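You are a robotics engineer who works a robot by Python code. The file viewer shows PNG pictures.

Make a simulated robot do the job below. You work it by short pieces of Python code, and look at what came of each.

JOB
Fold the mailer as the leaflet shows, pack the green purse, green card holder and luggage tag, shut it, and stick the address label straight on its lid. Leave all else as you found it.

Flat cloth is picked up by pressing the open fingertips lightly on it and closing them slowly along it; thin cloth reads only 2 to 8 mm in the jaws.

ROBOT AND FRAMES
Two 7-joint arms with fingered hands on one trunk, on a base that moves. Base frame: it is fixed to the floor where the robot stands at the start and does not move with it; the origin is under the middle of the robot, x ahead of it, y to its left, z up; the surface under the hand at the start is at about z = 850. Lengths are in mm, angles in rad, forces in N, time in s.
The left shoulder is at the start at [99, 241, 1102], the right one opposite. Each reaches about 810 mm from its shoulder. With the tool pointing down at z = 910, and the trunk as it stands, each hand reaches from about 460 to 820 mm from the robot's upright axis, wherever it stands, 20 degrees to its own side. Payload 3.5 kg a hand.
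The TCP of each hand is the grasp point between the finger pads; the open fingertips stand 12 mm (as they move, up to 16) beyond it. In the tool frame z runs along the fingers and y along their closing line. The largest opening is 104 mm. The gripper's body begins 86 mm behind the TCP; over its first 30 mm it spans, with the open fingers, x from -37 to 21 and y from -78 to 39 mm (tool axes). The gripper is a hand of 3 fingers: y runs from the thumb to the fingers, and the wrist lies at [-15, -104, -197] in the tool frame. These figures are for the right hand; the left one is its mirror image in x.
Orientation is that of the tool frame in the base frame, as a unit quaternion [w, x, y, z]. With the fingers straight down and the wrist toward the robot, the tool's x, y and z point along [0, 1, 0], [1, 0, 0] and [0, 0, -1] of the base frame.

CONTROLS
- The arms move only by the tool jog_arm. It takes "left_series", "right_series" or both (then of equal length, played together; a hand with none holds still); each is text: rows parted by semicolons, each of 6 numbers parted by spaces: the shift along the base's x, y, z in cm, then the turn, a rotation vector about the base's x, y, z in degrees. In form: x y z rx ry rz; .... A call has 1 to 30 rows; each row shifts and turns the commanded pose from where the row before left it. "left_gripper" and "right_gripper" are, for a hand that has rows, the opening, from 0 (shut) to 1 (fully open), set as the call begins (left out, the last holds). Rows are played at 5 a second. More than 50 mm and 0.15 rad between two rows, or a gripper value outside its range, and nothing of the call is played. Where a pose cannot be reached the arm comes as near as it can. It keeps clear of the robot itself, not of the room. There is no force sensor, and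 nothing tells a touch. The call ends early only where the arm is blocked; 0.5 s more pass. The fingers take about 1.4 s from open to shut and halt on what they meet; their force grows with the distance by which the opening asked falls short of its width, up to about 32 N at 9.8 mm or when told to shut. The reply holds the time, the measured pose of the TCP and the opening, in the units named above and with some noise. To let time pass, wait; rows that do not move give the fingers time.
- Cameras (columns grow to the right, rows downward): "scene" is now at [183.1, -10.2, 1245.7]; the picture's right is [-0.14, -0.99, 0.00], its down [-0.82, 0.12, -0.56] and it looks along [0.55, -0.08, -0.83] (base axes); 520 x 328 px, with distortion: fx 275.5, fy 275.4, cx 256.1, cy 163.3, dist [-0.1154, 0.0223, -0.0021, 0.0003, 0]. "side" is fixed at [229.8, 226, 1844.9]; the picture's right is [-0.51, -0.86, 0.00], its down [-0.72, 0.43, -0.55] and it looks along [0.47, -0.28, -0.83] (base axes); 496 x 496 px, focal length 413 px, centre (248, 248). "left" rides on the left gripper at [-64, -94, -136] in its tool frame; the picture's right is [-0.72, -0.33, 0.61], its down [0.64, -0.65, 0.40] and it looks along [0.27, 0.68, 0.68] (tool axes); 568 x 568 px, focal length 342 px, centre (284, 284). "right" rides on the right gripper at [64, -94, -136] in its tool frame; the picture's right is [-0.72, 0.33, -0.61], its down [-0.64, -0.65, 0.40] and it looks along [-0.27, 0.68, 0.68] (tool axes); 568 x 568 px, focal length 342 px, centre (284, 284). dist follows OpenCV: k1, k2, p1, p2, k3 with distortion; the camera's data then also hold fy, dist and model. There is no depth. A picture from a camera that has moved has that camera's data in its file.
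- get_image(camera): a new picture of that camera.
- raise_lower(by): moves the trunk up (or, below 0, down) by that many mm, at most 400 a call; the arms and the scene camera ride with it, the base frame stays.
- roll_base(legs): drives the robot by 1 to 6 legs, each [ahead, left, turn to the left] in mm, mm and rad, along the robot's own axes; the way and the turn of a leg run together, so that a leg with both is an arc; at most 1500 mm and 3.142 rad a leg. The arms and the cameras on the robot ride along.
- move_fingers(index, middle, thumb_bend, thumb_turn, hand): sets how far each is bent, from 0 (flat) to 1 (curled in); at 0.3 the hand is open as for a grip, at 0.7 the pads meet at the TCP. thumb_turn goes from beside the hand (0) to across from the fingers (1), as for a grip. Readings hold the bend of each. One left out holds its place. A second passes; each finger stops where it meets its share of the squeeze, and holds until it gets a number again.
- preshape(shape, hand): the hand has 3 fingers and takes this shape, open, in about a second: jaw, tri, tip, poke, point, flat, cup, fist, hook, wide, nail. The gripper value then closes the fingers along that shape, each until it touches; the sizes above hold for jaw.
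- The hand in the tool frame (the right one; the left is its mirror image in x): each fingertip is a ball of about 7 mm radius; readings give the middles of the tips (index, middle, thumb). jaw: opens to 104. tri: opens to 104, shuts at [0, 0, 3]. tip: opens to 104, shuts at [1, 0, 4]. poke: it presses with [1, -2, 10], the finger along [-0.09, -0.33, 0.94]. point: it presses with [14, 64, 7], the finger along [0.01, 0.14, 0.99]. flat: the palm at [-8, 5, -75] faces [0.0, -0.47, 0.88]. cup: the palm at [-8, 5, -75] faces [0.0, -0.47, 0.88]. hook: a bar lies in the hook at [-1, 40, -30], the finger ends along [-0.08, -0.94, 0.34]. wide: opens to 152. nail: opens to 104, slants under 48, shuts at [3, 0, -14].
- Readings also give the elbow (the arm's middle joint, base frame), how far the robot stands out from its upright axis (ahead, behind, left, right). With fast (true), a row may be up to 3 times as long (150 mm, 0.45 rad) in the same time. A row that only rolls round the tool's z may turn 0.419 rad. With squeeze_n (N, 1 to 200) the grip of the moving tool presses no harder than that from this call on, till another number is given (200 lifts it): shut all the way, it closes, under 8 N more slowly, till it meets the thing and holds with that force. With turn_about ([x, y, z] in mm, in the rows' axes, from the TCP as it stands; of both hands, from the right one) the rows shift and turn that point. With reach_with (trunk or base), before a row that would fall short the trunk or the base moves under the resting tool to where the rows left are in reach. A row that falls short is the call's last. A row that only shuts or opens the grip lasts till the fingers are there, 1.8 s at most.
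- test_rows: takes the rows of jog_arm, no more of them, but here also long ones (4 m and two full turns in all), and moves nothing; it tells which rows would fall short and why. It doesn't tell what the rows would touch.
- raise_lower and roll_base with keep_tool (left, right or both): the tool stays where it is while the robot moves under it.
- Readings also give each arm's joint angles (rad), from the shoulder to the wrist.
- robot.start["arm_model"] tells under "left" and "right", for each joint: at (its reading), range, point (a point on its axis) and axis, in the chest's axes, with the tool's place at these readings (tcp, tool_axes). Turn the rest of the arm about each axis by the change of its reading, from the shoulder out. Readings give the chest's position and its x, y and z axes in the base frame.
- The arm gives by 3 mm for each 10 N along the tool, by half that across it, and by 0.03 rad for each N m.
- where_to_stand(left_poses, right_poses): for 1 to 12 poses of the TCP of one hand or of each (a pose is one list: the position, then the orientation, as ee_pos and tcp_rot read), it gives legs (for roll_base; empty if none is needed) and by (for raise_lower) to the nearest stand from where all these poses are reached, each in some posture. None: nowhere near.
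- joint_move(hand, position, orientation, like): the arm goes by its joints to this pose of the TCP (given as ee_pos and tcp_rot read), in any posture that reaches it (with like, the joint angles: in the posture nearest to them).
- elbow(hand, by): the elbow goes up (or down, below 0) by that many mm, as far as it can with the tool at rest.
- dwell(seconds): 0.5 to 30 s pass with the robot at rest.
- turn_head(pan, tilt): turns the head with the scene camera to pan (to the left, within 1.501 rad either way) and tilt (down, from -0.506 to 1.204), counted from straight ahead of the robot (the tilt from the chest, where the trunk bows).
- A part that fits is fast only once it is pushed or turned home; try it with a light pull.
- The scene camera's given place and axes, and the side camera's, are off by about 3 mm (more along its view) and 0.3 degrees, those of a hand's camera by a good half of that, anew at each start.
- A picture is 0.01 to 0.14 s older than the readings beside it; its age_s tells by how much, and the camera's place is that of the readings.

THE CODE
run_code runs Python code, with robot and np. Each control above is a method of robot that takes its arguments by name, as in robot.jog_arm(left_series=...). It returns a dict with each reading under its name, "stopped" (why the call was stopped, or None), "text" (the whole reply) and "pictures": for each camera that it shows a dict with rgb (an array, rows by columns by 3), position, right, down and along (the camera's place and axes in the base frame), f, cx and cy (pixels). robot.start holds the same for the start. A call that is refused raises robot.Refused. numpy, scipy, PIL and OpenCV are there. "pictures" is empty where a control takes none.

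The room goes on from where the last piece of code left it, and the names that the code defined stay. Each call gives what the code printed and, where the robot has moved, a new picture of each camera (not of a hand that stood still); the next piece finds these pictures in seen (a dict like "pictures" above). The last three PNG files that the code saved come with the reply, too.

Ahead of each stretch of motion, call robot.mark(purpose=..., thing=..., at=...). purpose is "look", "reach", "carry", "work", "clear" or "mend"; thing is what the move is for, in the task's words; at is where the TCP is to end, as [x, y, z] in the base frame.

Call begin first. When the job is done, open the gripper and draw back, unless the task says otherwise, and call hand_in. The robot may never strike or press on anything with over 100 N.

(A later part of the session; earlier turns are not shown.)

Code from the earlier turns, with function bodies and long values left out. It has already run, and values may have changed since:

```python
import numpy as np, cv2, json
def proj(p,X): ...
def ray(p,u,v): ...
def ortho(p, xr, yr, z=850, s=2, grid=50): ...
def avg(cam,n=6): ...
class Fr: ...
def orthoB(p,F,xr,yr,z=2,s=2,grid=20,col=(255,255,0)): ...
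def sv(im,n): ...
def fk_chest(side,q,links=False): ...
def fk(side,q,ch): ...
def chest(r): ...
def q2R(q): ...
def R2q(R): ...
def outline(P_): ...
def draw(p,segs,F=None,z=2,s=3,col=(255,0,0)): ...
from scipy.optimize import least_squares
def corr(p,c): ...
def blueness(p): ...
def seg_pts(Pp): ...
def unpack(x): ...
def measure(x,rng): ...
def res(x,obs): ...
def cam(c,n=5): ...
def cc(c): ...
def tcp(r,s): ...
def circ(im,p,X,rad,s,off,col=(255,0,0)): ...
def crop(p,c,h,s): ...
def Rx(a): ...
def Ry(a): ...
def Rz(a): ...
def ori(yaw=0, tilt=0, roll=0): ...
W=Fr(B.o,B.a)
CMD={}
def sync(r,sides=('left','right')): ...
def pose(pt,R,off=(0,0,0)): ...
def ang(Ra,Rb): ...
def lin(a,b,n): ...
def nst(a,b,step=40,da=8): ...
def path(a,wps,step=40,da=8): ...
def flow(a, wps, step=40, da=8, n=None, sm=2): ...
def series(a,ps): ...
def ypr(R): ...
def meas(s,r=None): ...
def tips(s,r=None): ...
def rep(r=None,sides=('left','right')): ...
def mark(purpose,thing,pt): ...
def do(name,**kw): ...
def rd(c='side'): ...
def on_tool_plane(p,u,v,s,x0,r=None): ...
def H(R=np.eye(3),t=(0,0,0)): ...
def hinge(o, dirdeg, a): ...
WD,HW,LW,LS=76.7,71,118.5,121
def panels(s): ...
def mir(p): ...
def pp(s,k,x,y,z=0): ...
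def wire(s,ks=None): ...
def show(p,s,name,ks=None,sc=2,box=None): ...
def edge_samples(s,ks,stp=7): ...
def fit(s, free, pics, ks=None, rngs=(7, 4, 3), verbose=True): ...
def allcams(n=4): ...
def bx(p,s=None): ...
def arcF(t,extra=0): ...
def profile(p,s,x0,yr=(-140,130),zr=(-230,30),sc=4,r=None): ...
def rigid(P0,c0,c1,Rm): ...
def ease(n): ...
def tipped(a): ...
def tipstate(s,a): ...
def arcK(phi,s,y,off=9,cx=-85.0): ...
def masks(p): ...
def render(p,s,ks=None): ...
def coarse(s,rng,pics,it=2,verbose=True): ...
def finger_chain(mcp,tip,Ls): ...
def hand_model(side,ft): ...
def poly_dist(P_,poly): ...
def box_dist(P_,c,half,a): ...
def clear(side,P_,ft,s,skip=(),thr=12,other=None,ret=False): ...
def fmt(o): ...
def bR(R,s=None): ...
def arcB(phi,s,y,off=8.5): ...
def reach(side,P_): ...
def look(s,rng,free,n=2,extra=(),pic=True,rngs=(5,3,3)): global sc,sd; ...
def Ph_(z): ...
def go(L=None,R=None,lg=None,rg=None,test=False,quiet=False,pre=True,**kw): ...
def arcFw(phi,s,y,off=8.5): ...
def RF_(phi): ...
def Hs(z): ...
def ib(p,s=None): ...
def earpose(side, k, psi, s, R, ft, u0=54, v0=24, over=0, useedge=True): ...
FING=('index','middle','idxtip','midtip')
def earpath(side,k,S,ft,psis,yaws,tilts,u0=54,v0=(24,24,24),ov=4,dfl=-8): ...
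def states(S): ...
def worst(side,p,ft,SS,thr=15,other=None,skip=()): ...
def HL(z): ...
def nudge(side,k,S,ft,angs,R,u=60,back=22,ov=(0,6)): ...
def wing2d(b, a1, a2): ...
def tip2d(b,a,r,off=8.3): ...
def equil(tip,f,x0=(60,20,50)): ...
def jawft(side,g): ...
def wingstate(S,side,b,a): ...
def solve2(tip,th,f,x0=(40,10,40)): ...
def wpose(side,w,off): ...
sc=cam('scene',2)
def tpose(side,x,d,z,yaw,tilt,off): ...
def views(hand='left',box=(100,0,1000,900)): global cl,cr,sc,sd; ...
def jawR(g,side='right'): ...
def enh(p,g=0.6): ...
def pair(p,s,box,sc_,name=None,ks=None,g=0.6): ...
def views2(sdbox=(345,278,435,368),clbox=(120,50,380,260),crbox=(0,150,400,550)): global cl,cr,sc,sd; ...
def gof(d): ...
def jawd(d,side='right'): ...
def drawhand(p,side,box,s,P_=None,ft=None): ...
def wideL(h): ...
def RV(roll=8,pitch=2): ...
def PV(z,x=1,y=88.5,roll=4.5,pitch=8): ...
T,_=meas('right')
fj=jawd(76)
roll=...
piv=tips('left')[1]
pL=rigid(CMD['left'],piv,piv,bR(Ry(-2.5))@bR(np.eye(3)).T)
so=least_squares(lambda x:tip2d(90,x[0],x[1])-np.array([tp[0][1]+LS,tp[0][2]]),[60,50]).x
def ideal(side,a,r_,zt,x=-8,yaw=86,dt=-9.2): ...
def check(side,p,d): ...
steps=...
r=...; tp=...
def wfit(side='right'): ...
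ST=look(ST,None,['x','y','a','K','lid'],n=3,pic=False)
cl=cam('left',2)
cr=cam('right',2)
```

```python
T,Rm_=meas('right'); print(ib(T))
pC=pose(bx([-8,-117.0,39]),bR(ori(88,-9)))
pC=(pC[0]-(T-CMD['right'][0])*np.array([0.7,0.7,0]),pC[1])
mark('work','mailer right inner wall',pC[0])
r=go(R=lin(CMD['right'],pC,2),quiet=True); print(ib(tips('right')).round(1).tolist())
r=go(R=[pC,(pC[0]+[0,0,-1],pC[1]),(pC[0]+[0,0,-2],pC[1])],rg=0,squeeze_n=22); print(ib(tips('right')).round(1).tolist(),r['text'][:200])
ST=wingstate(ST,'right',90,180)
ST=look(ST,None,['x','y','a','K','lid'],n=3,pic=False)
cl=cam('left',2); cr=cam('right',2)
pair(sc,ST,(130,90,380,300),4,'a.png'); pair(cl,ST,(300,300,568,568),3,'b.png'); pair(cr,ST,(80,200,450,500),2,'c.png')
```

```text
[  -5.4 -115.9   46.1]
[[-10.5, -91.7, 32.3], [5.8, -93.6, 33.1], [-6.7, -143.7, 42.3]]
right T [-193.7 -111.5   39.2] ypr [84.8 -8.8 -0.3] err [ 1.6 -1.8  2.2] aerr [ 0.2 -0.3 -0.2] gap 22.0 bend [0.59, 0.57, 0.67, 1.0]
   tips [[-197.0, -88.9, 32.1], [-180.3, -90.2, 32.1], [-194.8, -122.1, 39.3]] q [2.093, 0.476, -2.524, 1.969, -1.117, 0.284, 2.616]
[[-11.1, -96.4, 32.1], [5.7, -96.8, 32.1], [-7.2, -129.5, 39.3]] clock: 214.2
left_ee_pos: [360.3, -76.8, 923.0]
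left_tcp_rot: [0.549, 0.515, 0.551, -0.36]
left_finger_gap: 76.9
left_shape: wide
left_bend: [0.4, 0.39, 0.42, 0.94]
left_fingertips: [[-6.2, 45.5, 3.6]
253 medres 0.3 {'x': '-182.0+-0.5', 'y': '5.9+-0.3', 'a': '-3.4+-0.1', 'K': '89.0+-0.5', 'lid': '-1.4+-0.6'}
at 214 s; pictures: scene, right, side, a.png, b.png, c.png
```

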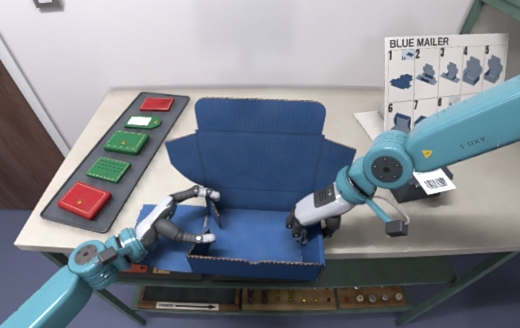

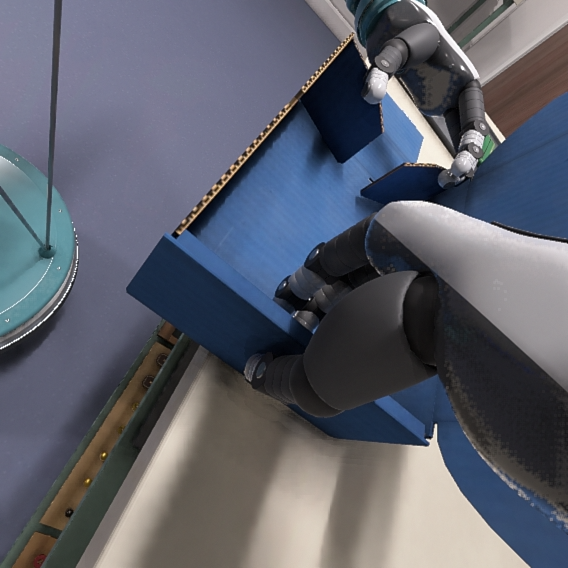

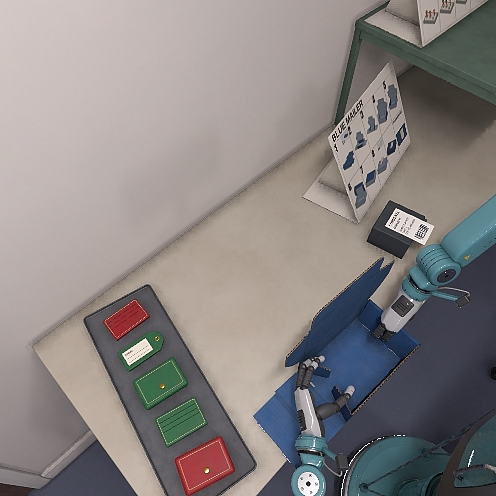

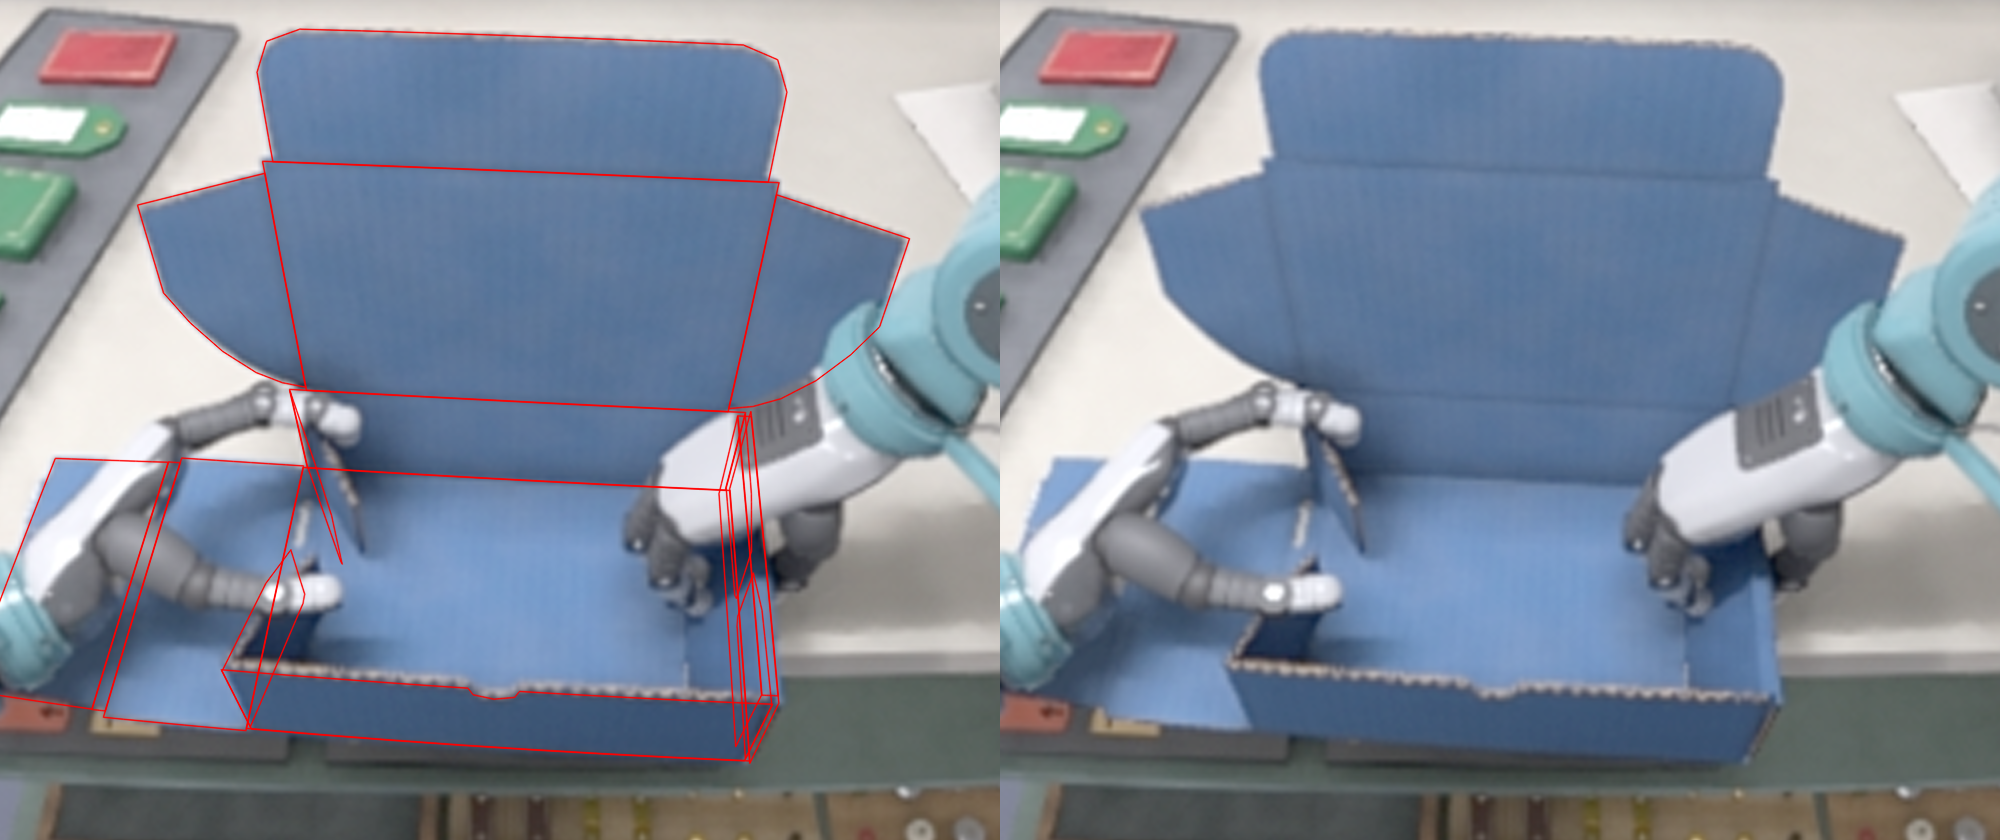

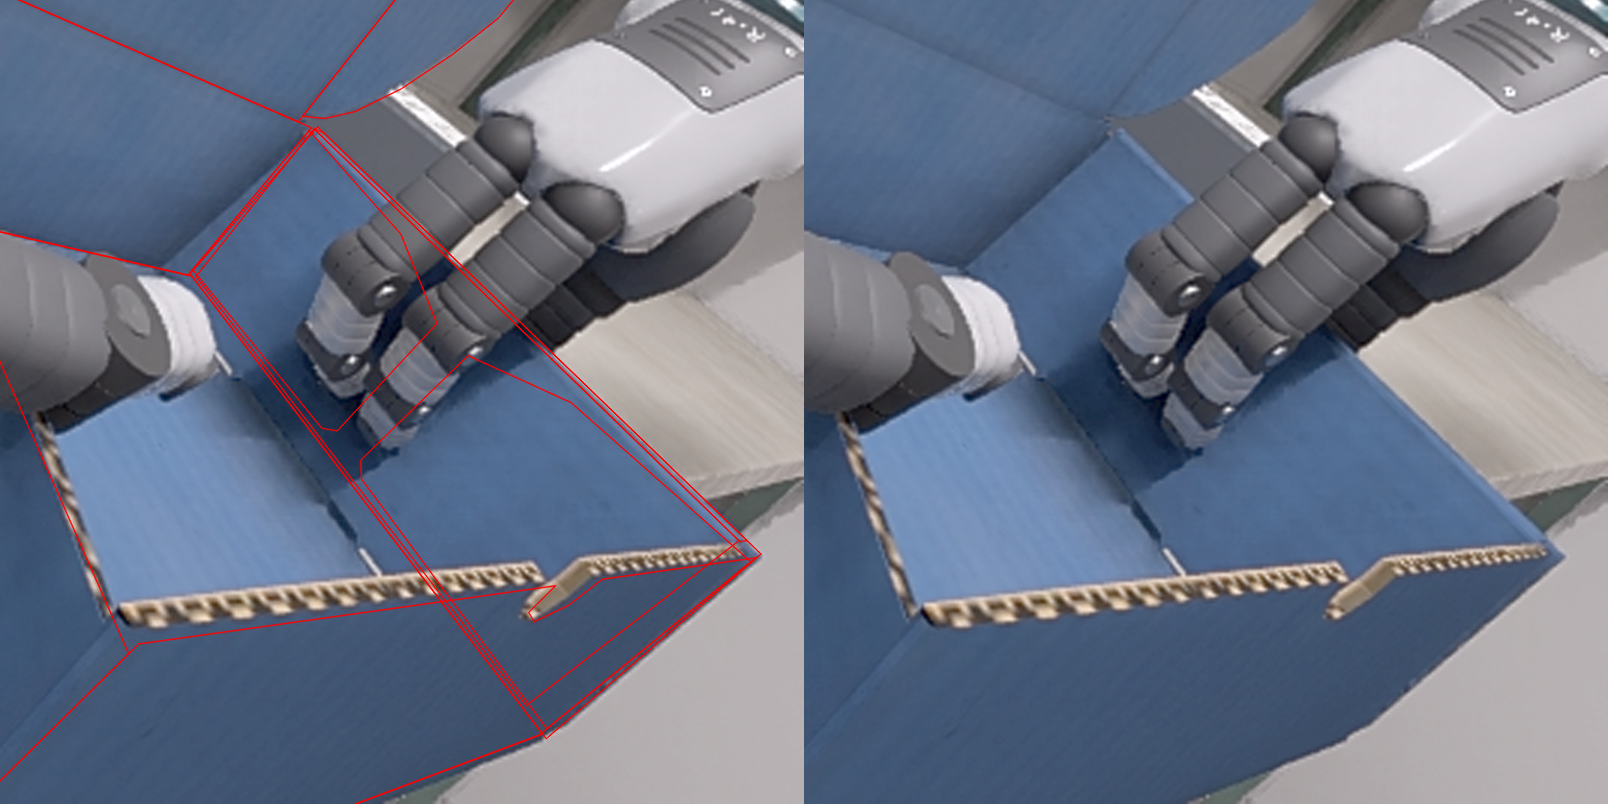

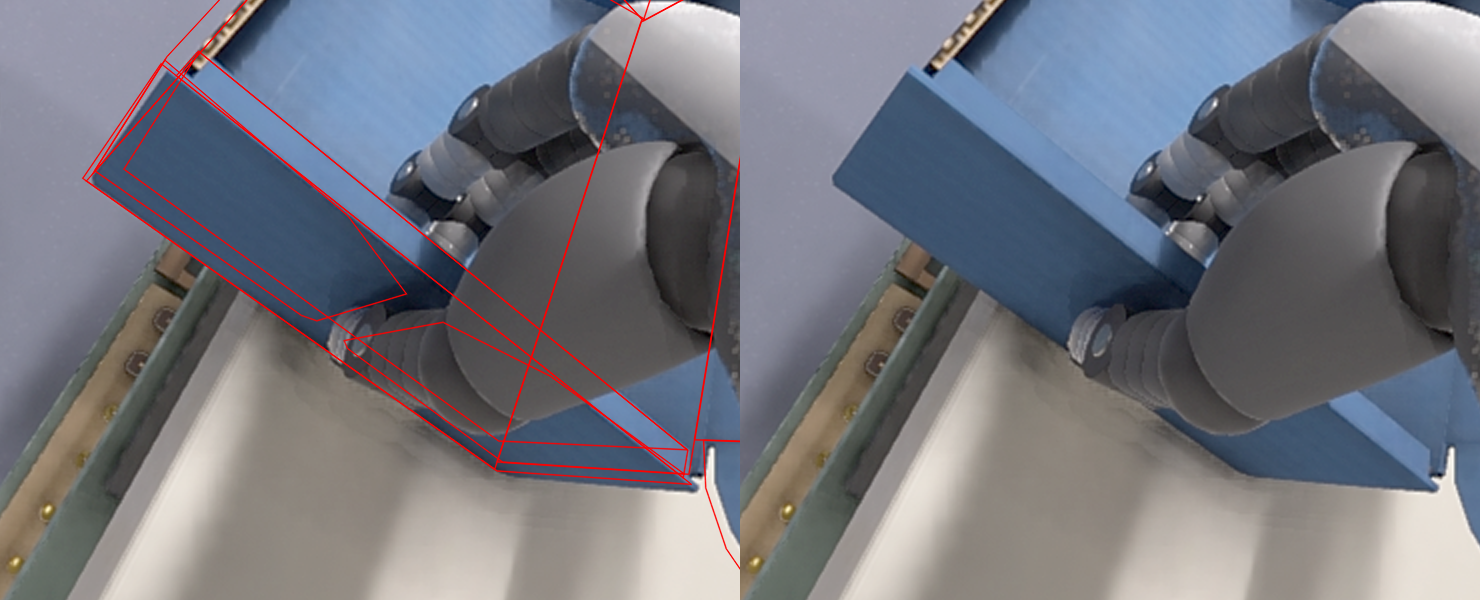

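```python
g_=robot.get_image(camera='left'); print(g_['text'][:300])
cl=cam('left',4)
ST.update(oR=89,sR=84,iR=84,KL=128,FL=110,F=90)
pair(cl,ST,(360,400,450,505),9,'a.png',ks=['base','iR'])
# tab tip corners by back-projection on the base's top
pair(sc,ST,(280,215,335,275),14,'b.png',ks=['base','iR'])
```

```text
taken
at 214 s; pictures: a.png, b.png
```

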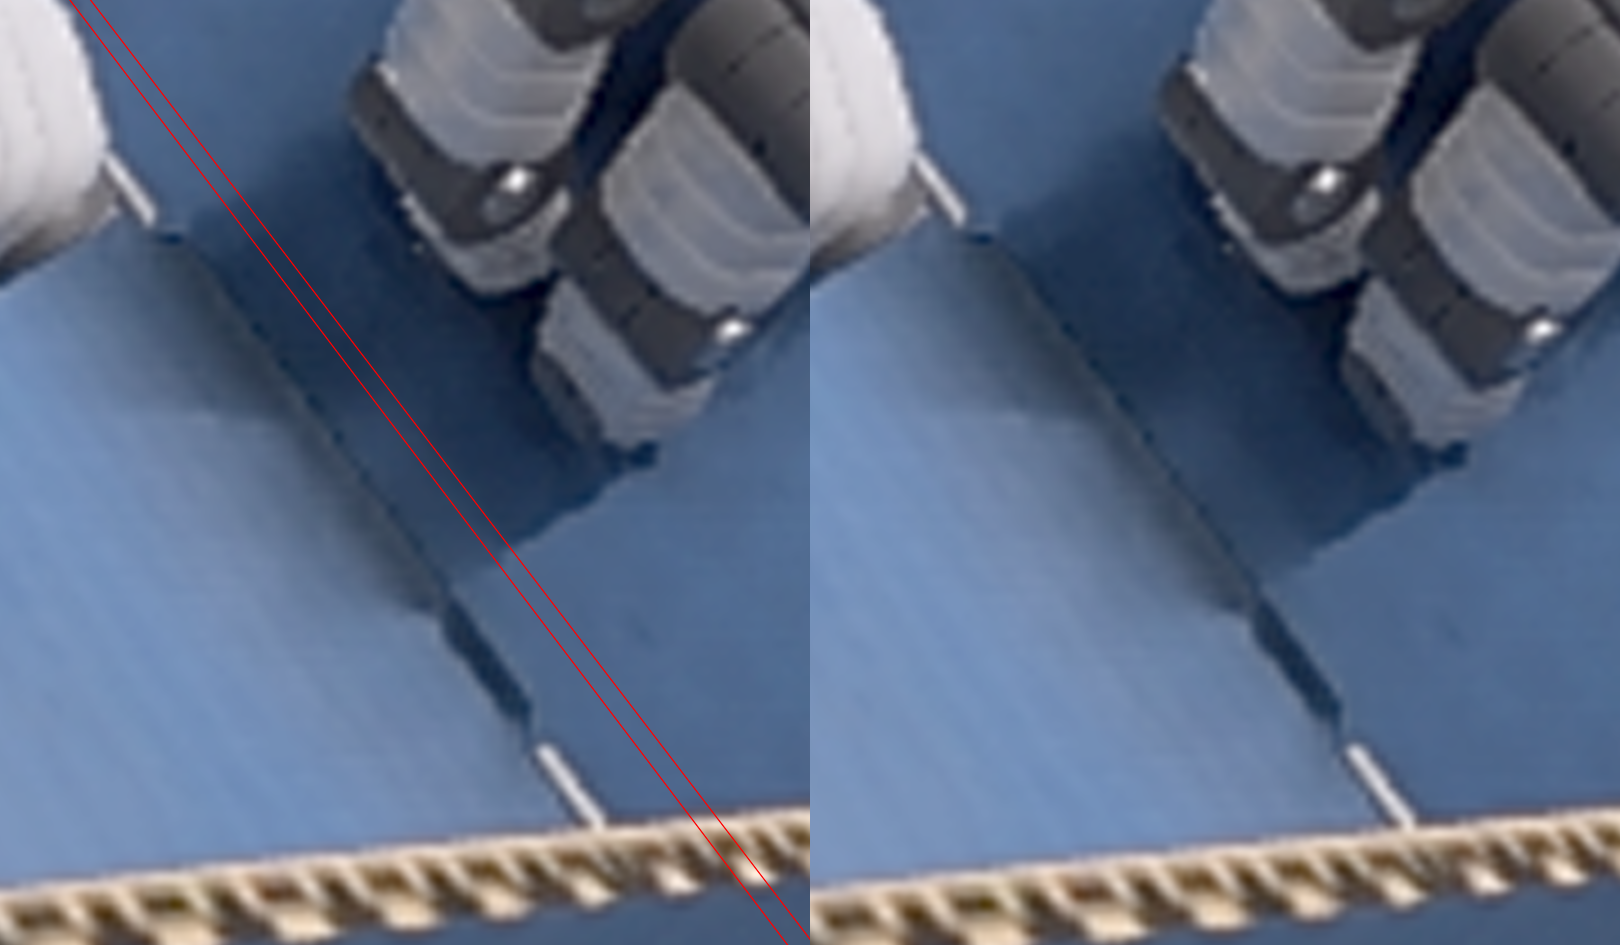

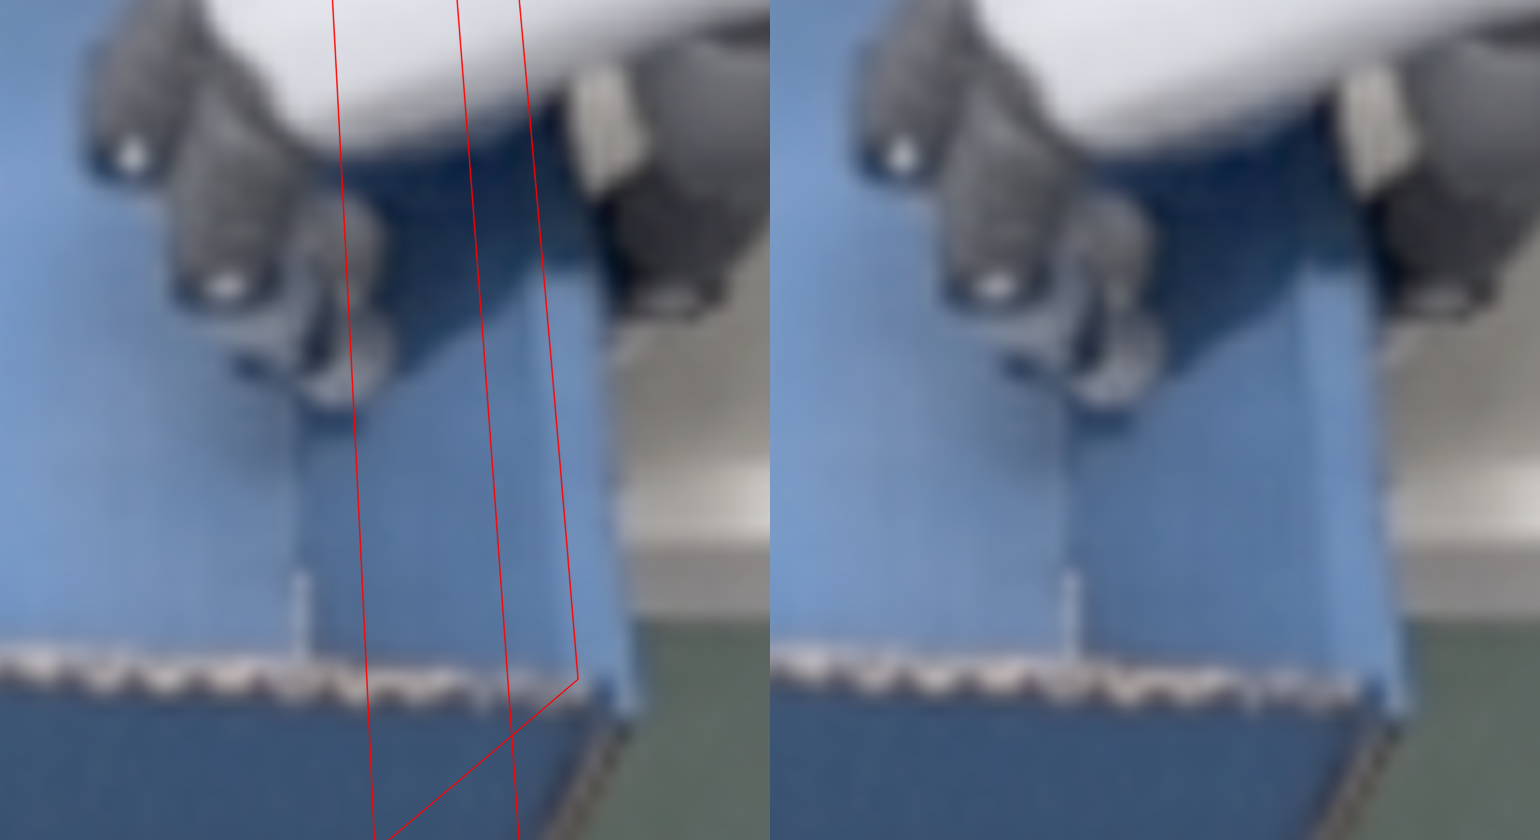

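```python
def rb(p,u,v):
    o=ib(W.l(p['position'])); q=ib(W.l(p['position']+100*ray(p,u,v))); d=q-o; return o,d/np.linalg.norm(d)
def yz(a,b):
    # intersect two rays in the box's y-z plane (for features that run along x)
    (o1,d1),(o2,d2)=a,b; t=np.linalg.solve(np.c_[d1[1:],-d2[1:]],(o2-o1)[1:]); return (o1+t[0]*d1).round(1),(o2+t[1]*d2).round(1)
Lw=rb(cl,360+572/9,400+785/9); Sw=rb(sc,280+302/14,215+612/14); print('white line',yz(Lw,Sw))
Le=rb(cl,360+490/9,400+648/9); Se=rb(sc,280+300/14,215+500/14); print('edge',yz(Le,Se))
Ls=rb(cl,360+470/9,400+665/9); o,d=Ls; print('shadow rim on base',o+d*(2.2-o[2])/d[2])
o,d=Lw; print('white on z=3.5',o+d*(3.5-o[2])/d[2], 'cam',o,d)
cr=cam('right',4); pair(cr,ST,(120,215,240,320),7,'a.png',ks=['oR','sR','iR','F'])
```

```text
white line (array([-32.2, -91.9,   3.9]), array([-35.6, -91.9,   3.9]))
edge (array([-20.1, -92. ,   5.4]), array([-19. , -92. ,   5.4]))
shadow rim on base [-19.6 -93.2   2.2]
white on z=3.5 [-32.  -92.8   3.5] cam [-109.7  210.8  136.7] [ 0.2 -0.9 -0.4]
at 214 s; pictures: a.png
```

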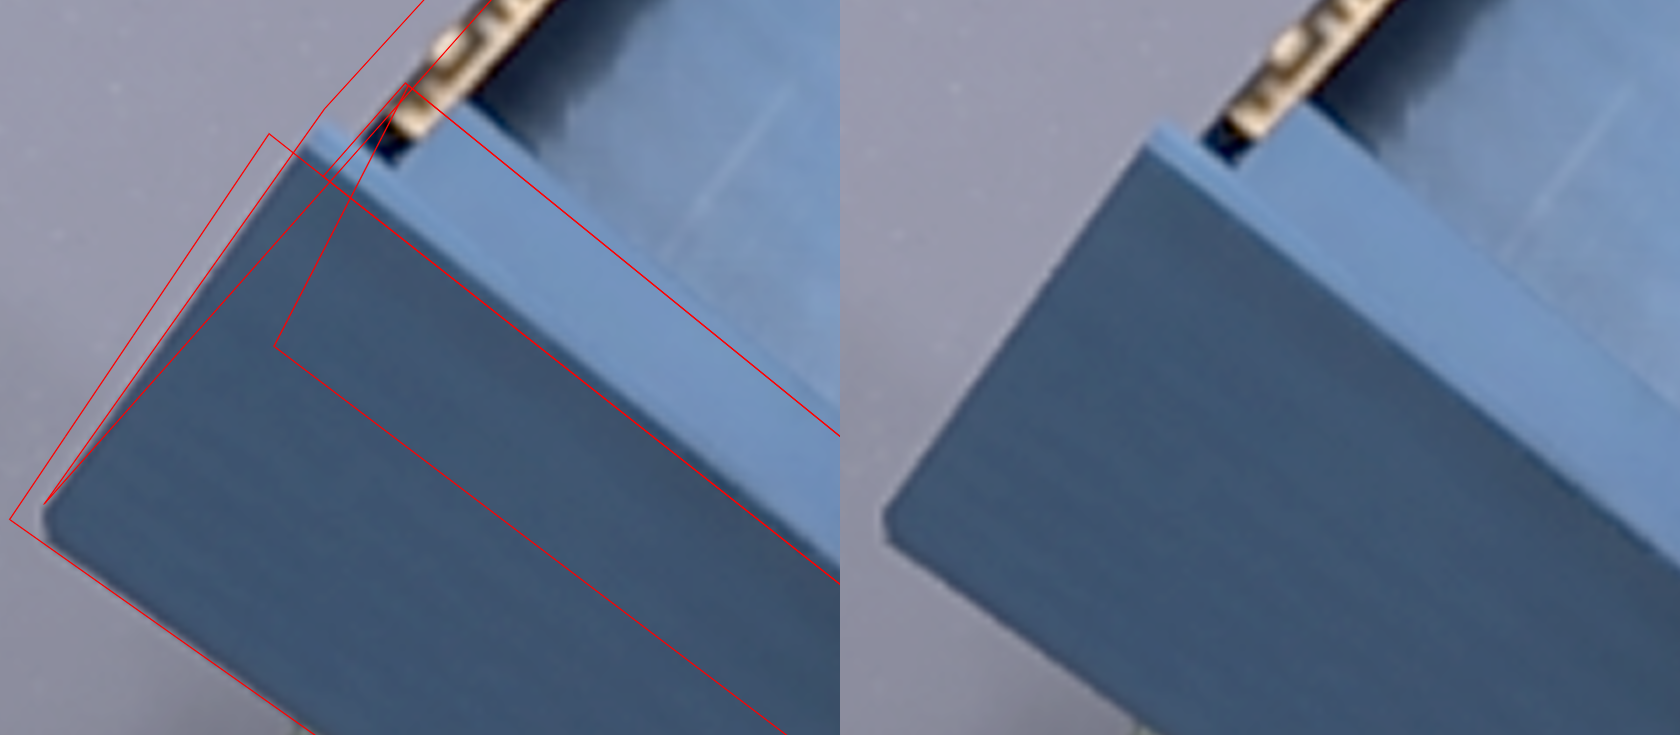

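```python
p1=CMD['right']; Rt=bR(ori(88,3))
rows=lin(p1,(p1[0]+bR(np.eye(3))@[0,-1.5,1.5],Rt),4)
mark('work','mailer right inner wall',rows[-1][0])
r=go(R=rows+[rows[-1]]*2,rg=0,squeeze_n=200); print(ib(tips('right')).round(1).tolist())
ST.update(oR=90,sR=88,iR=88)
ST=look(ST,None,['x','y','a','K','lid'],n=3,pic=False)
cl=cam('left',3); cr=cam('right',3)
pair(sc,ST,(130,90,380,300),4,'a.png'); pair(cl,ST,(340,330,568,520),4,'b.png',ks=['base','iR','sR']); pair(cr,ST,(80,200,450,500),2,'c.png',ks=['base','iR','sR','oR'])
```

```text
right T [-195.7 -114.2   38.9] ypr [84.6  2.6  0. ] err [-0.3 -3.   0.4] aerr [-0.3  0.1  0.1] gap 16.8 bend [0.64, 0.63, 0.72, 1.0]
   tips [[-199.6, -97.8, 37.6], [-183.6, -97.6, 37.3], [-195.2, -115.6, 37.9]] q [1.915, 0.738, -2.347, 1.97, -1.056, 0.316, 2.344]
[[-11.3, -104.6, 37.6], [4.7, -103.4, 37.3], [-5.9, -122.1, 37.9]]
285 medres 0.37 {'x': '-181.0+-0.5', 'y': '10.8+-0.3', 'a': '-3.1+-0.1', 'K': '89.1+-0.5', 'lid': '-1.3+-0.6'}
at 216 s; pictures: scene, right, side, a.png, b.png, c.png
```

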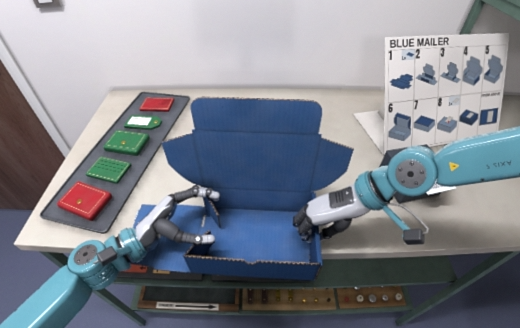

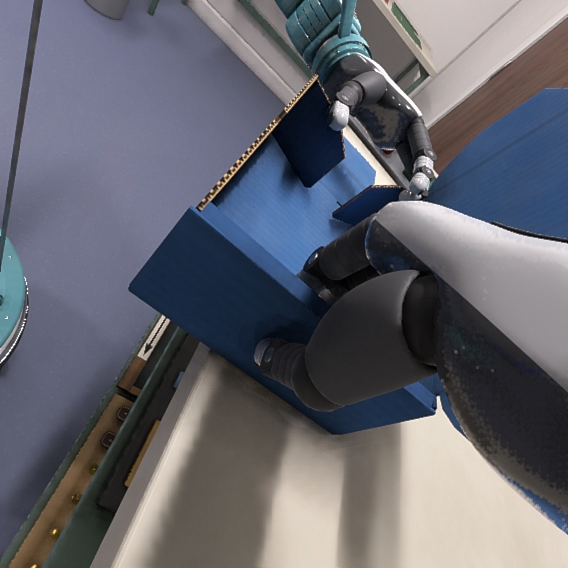

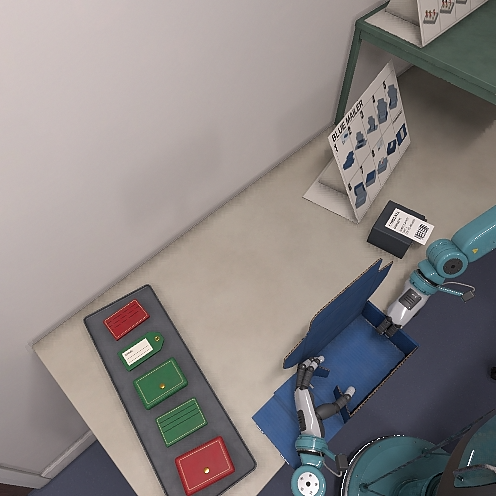

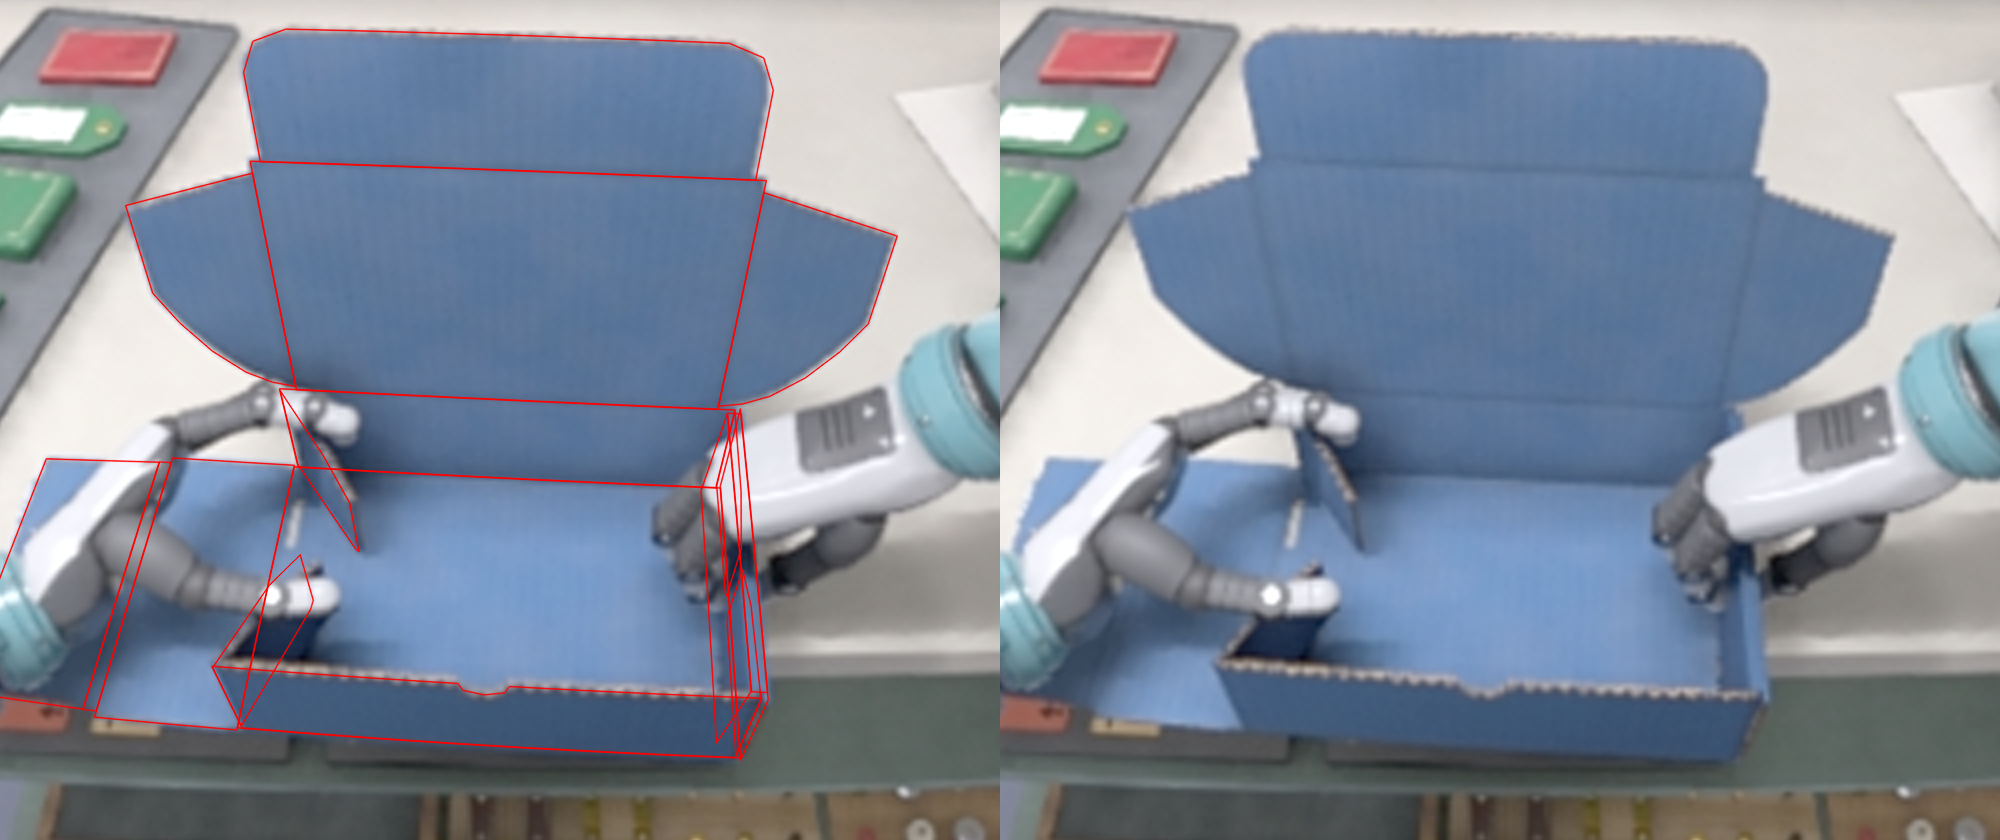

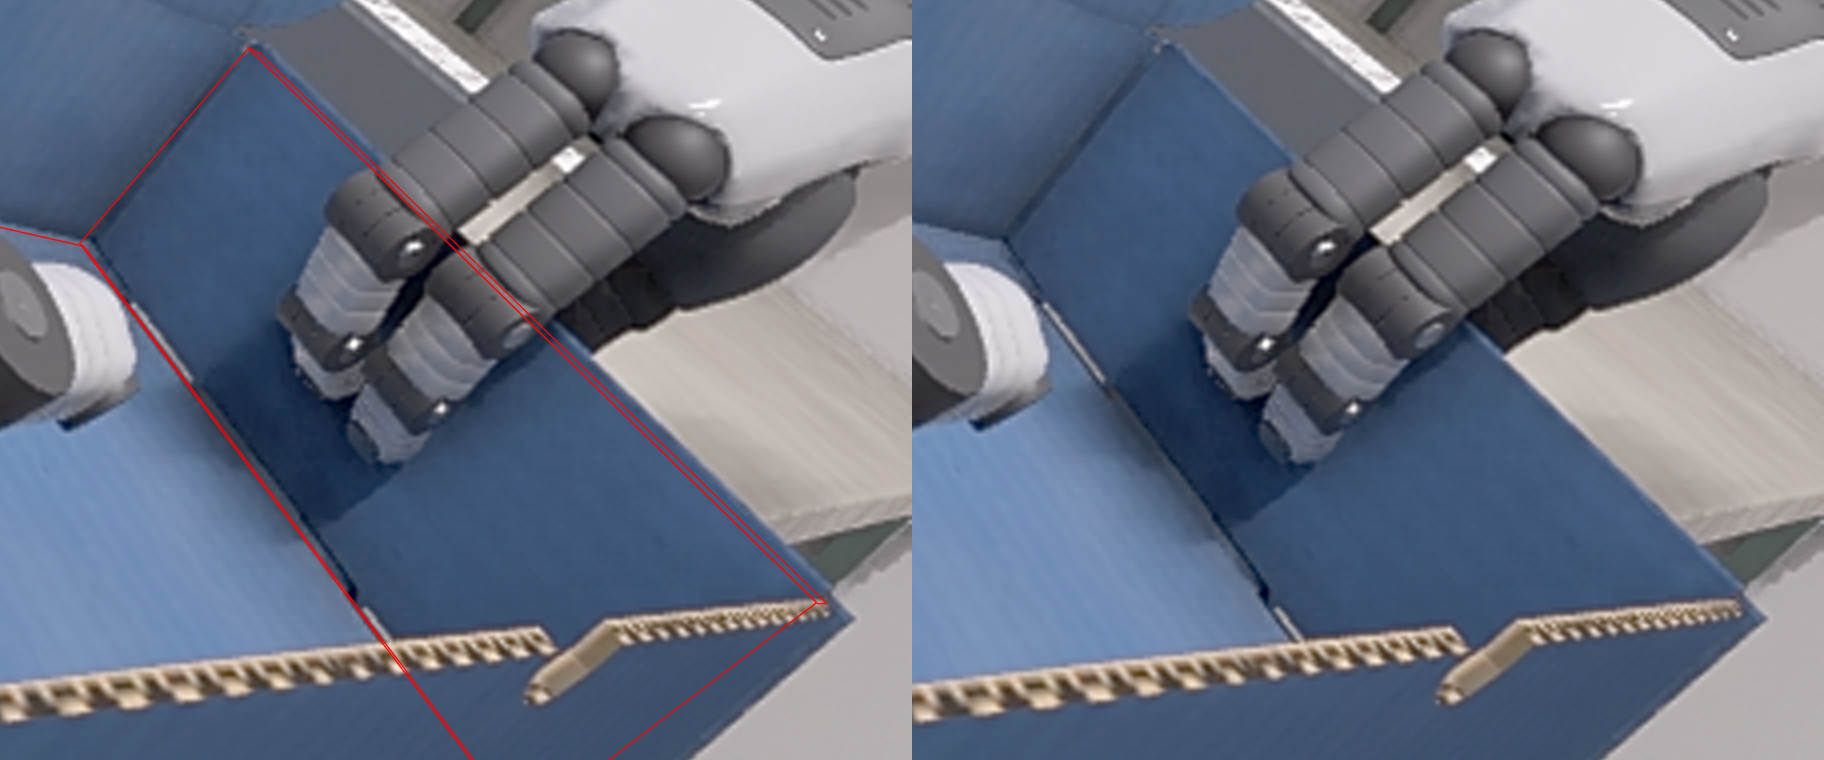

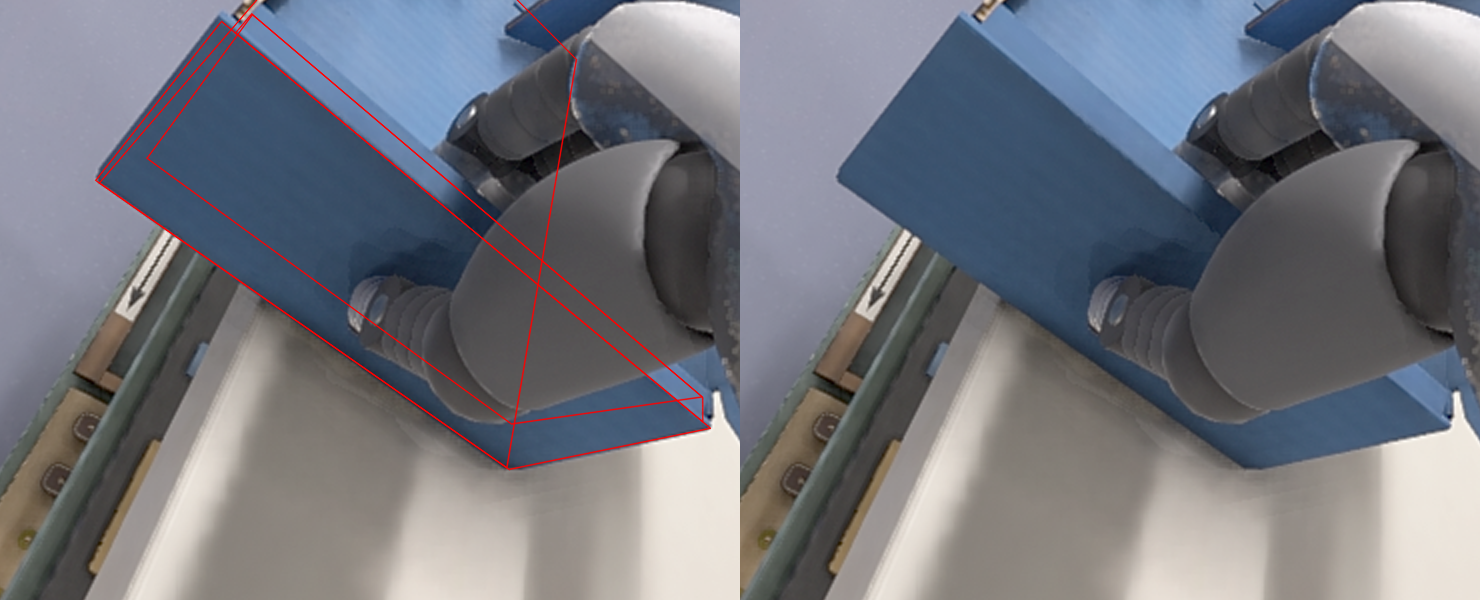

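```python
cl=cam('left',5); sc=cam('scene',5); sd=cam('side',6)
def slots(p,s,box,sc_,side=-1,name=None):
    x0,y0,x1,y1=box; im=cv2.resize(enh(p)['rgb'],None,fx=sc_,fy=sc_,interpolation=cv2.INTER_CUBIC).copy(); raw=im.copy()
    for a,b in((25,57),(-57,-25)):
        P_=np.array([bx([x,side*y,2.2],s) for x,y in((a,112.8),(b,112.8),(b,117.2),(a,117.2))]); uv=proj(p,W.w(P_))*sc_
        cv2.polylines(im,[uv.astype(np.int32)],True,(255,0,0),1)
    o=np.hstack([im[y0*sc_:y1*sc_,x0*sc_:x1*sc_],raw[y0*sc_:y1*sc_,x0*sc_:x1*sc_]])
    if name: sv(o,name)
slots(cl,ST,(355,380,455,500),8,name='a.png'); slots(sc,ST,(290,205,330,275),13,name='b.png'); slots(sd,ST,(355,300,425,370),12,name='c.png')
```

```text
at 216 s; pictures: a.png, b.png, c.png
```

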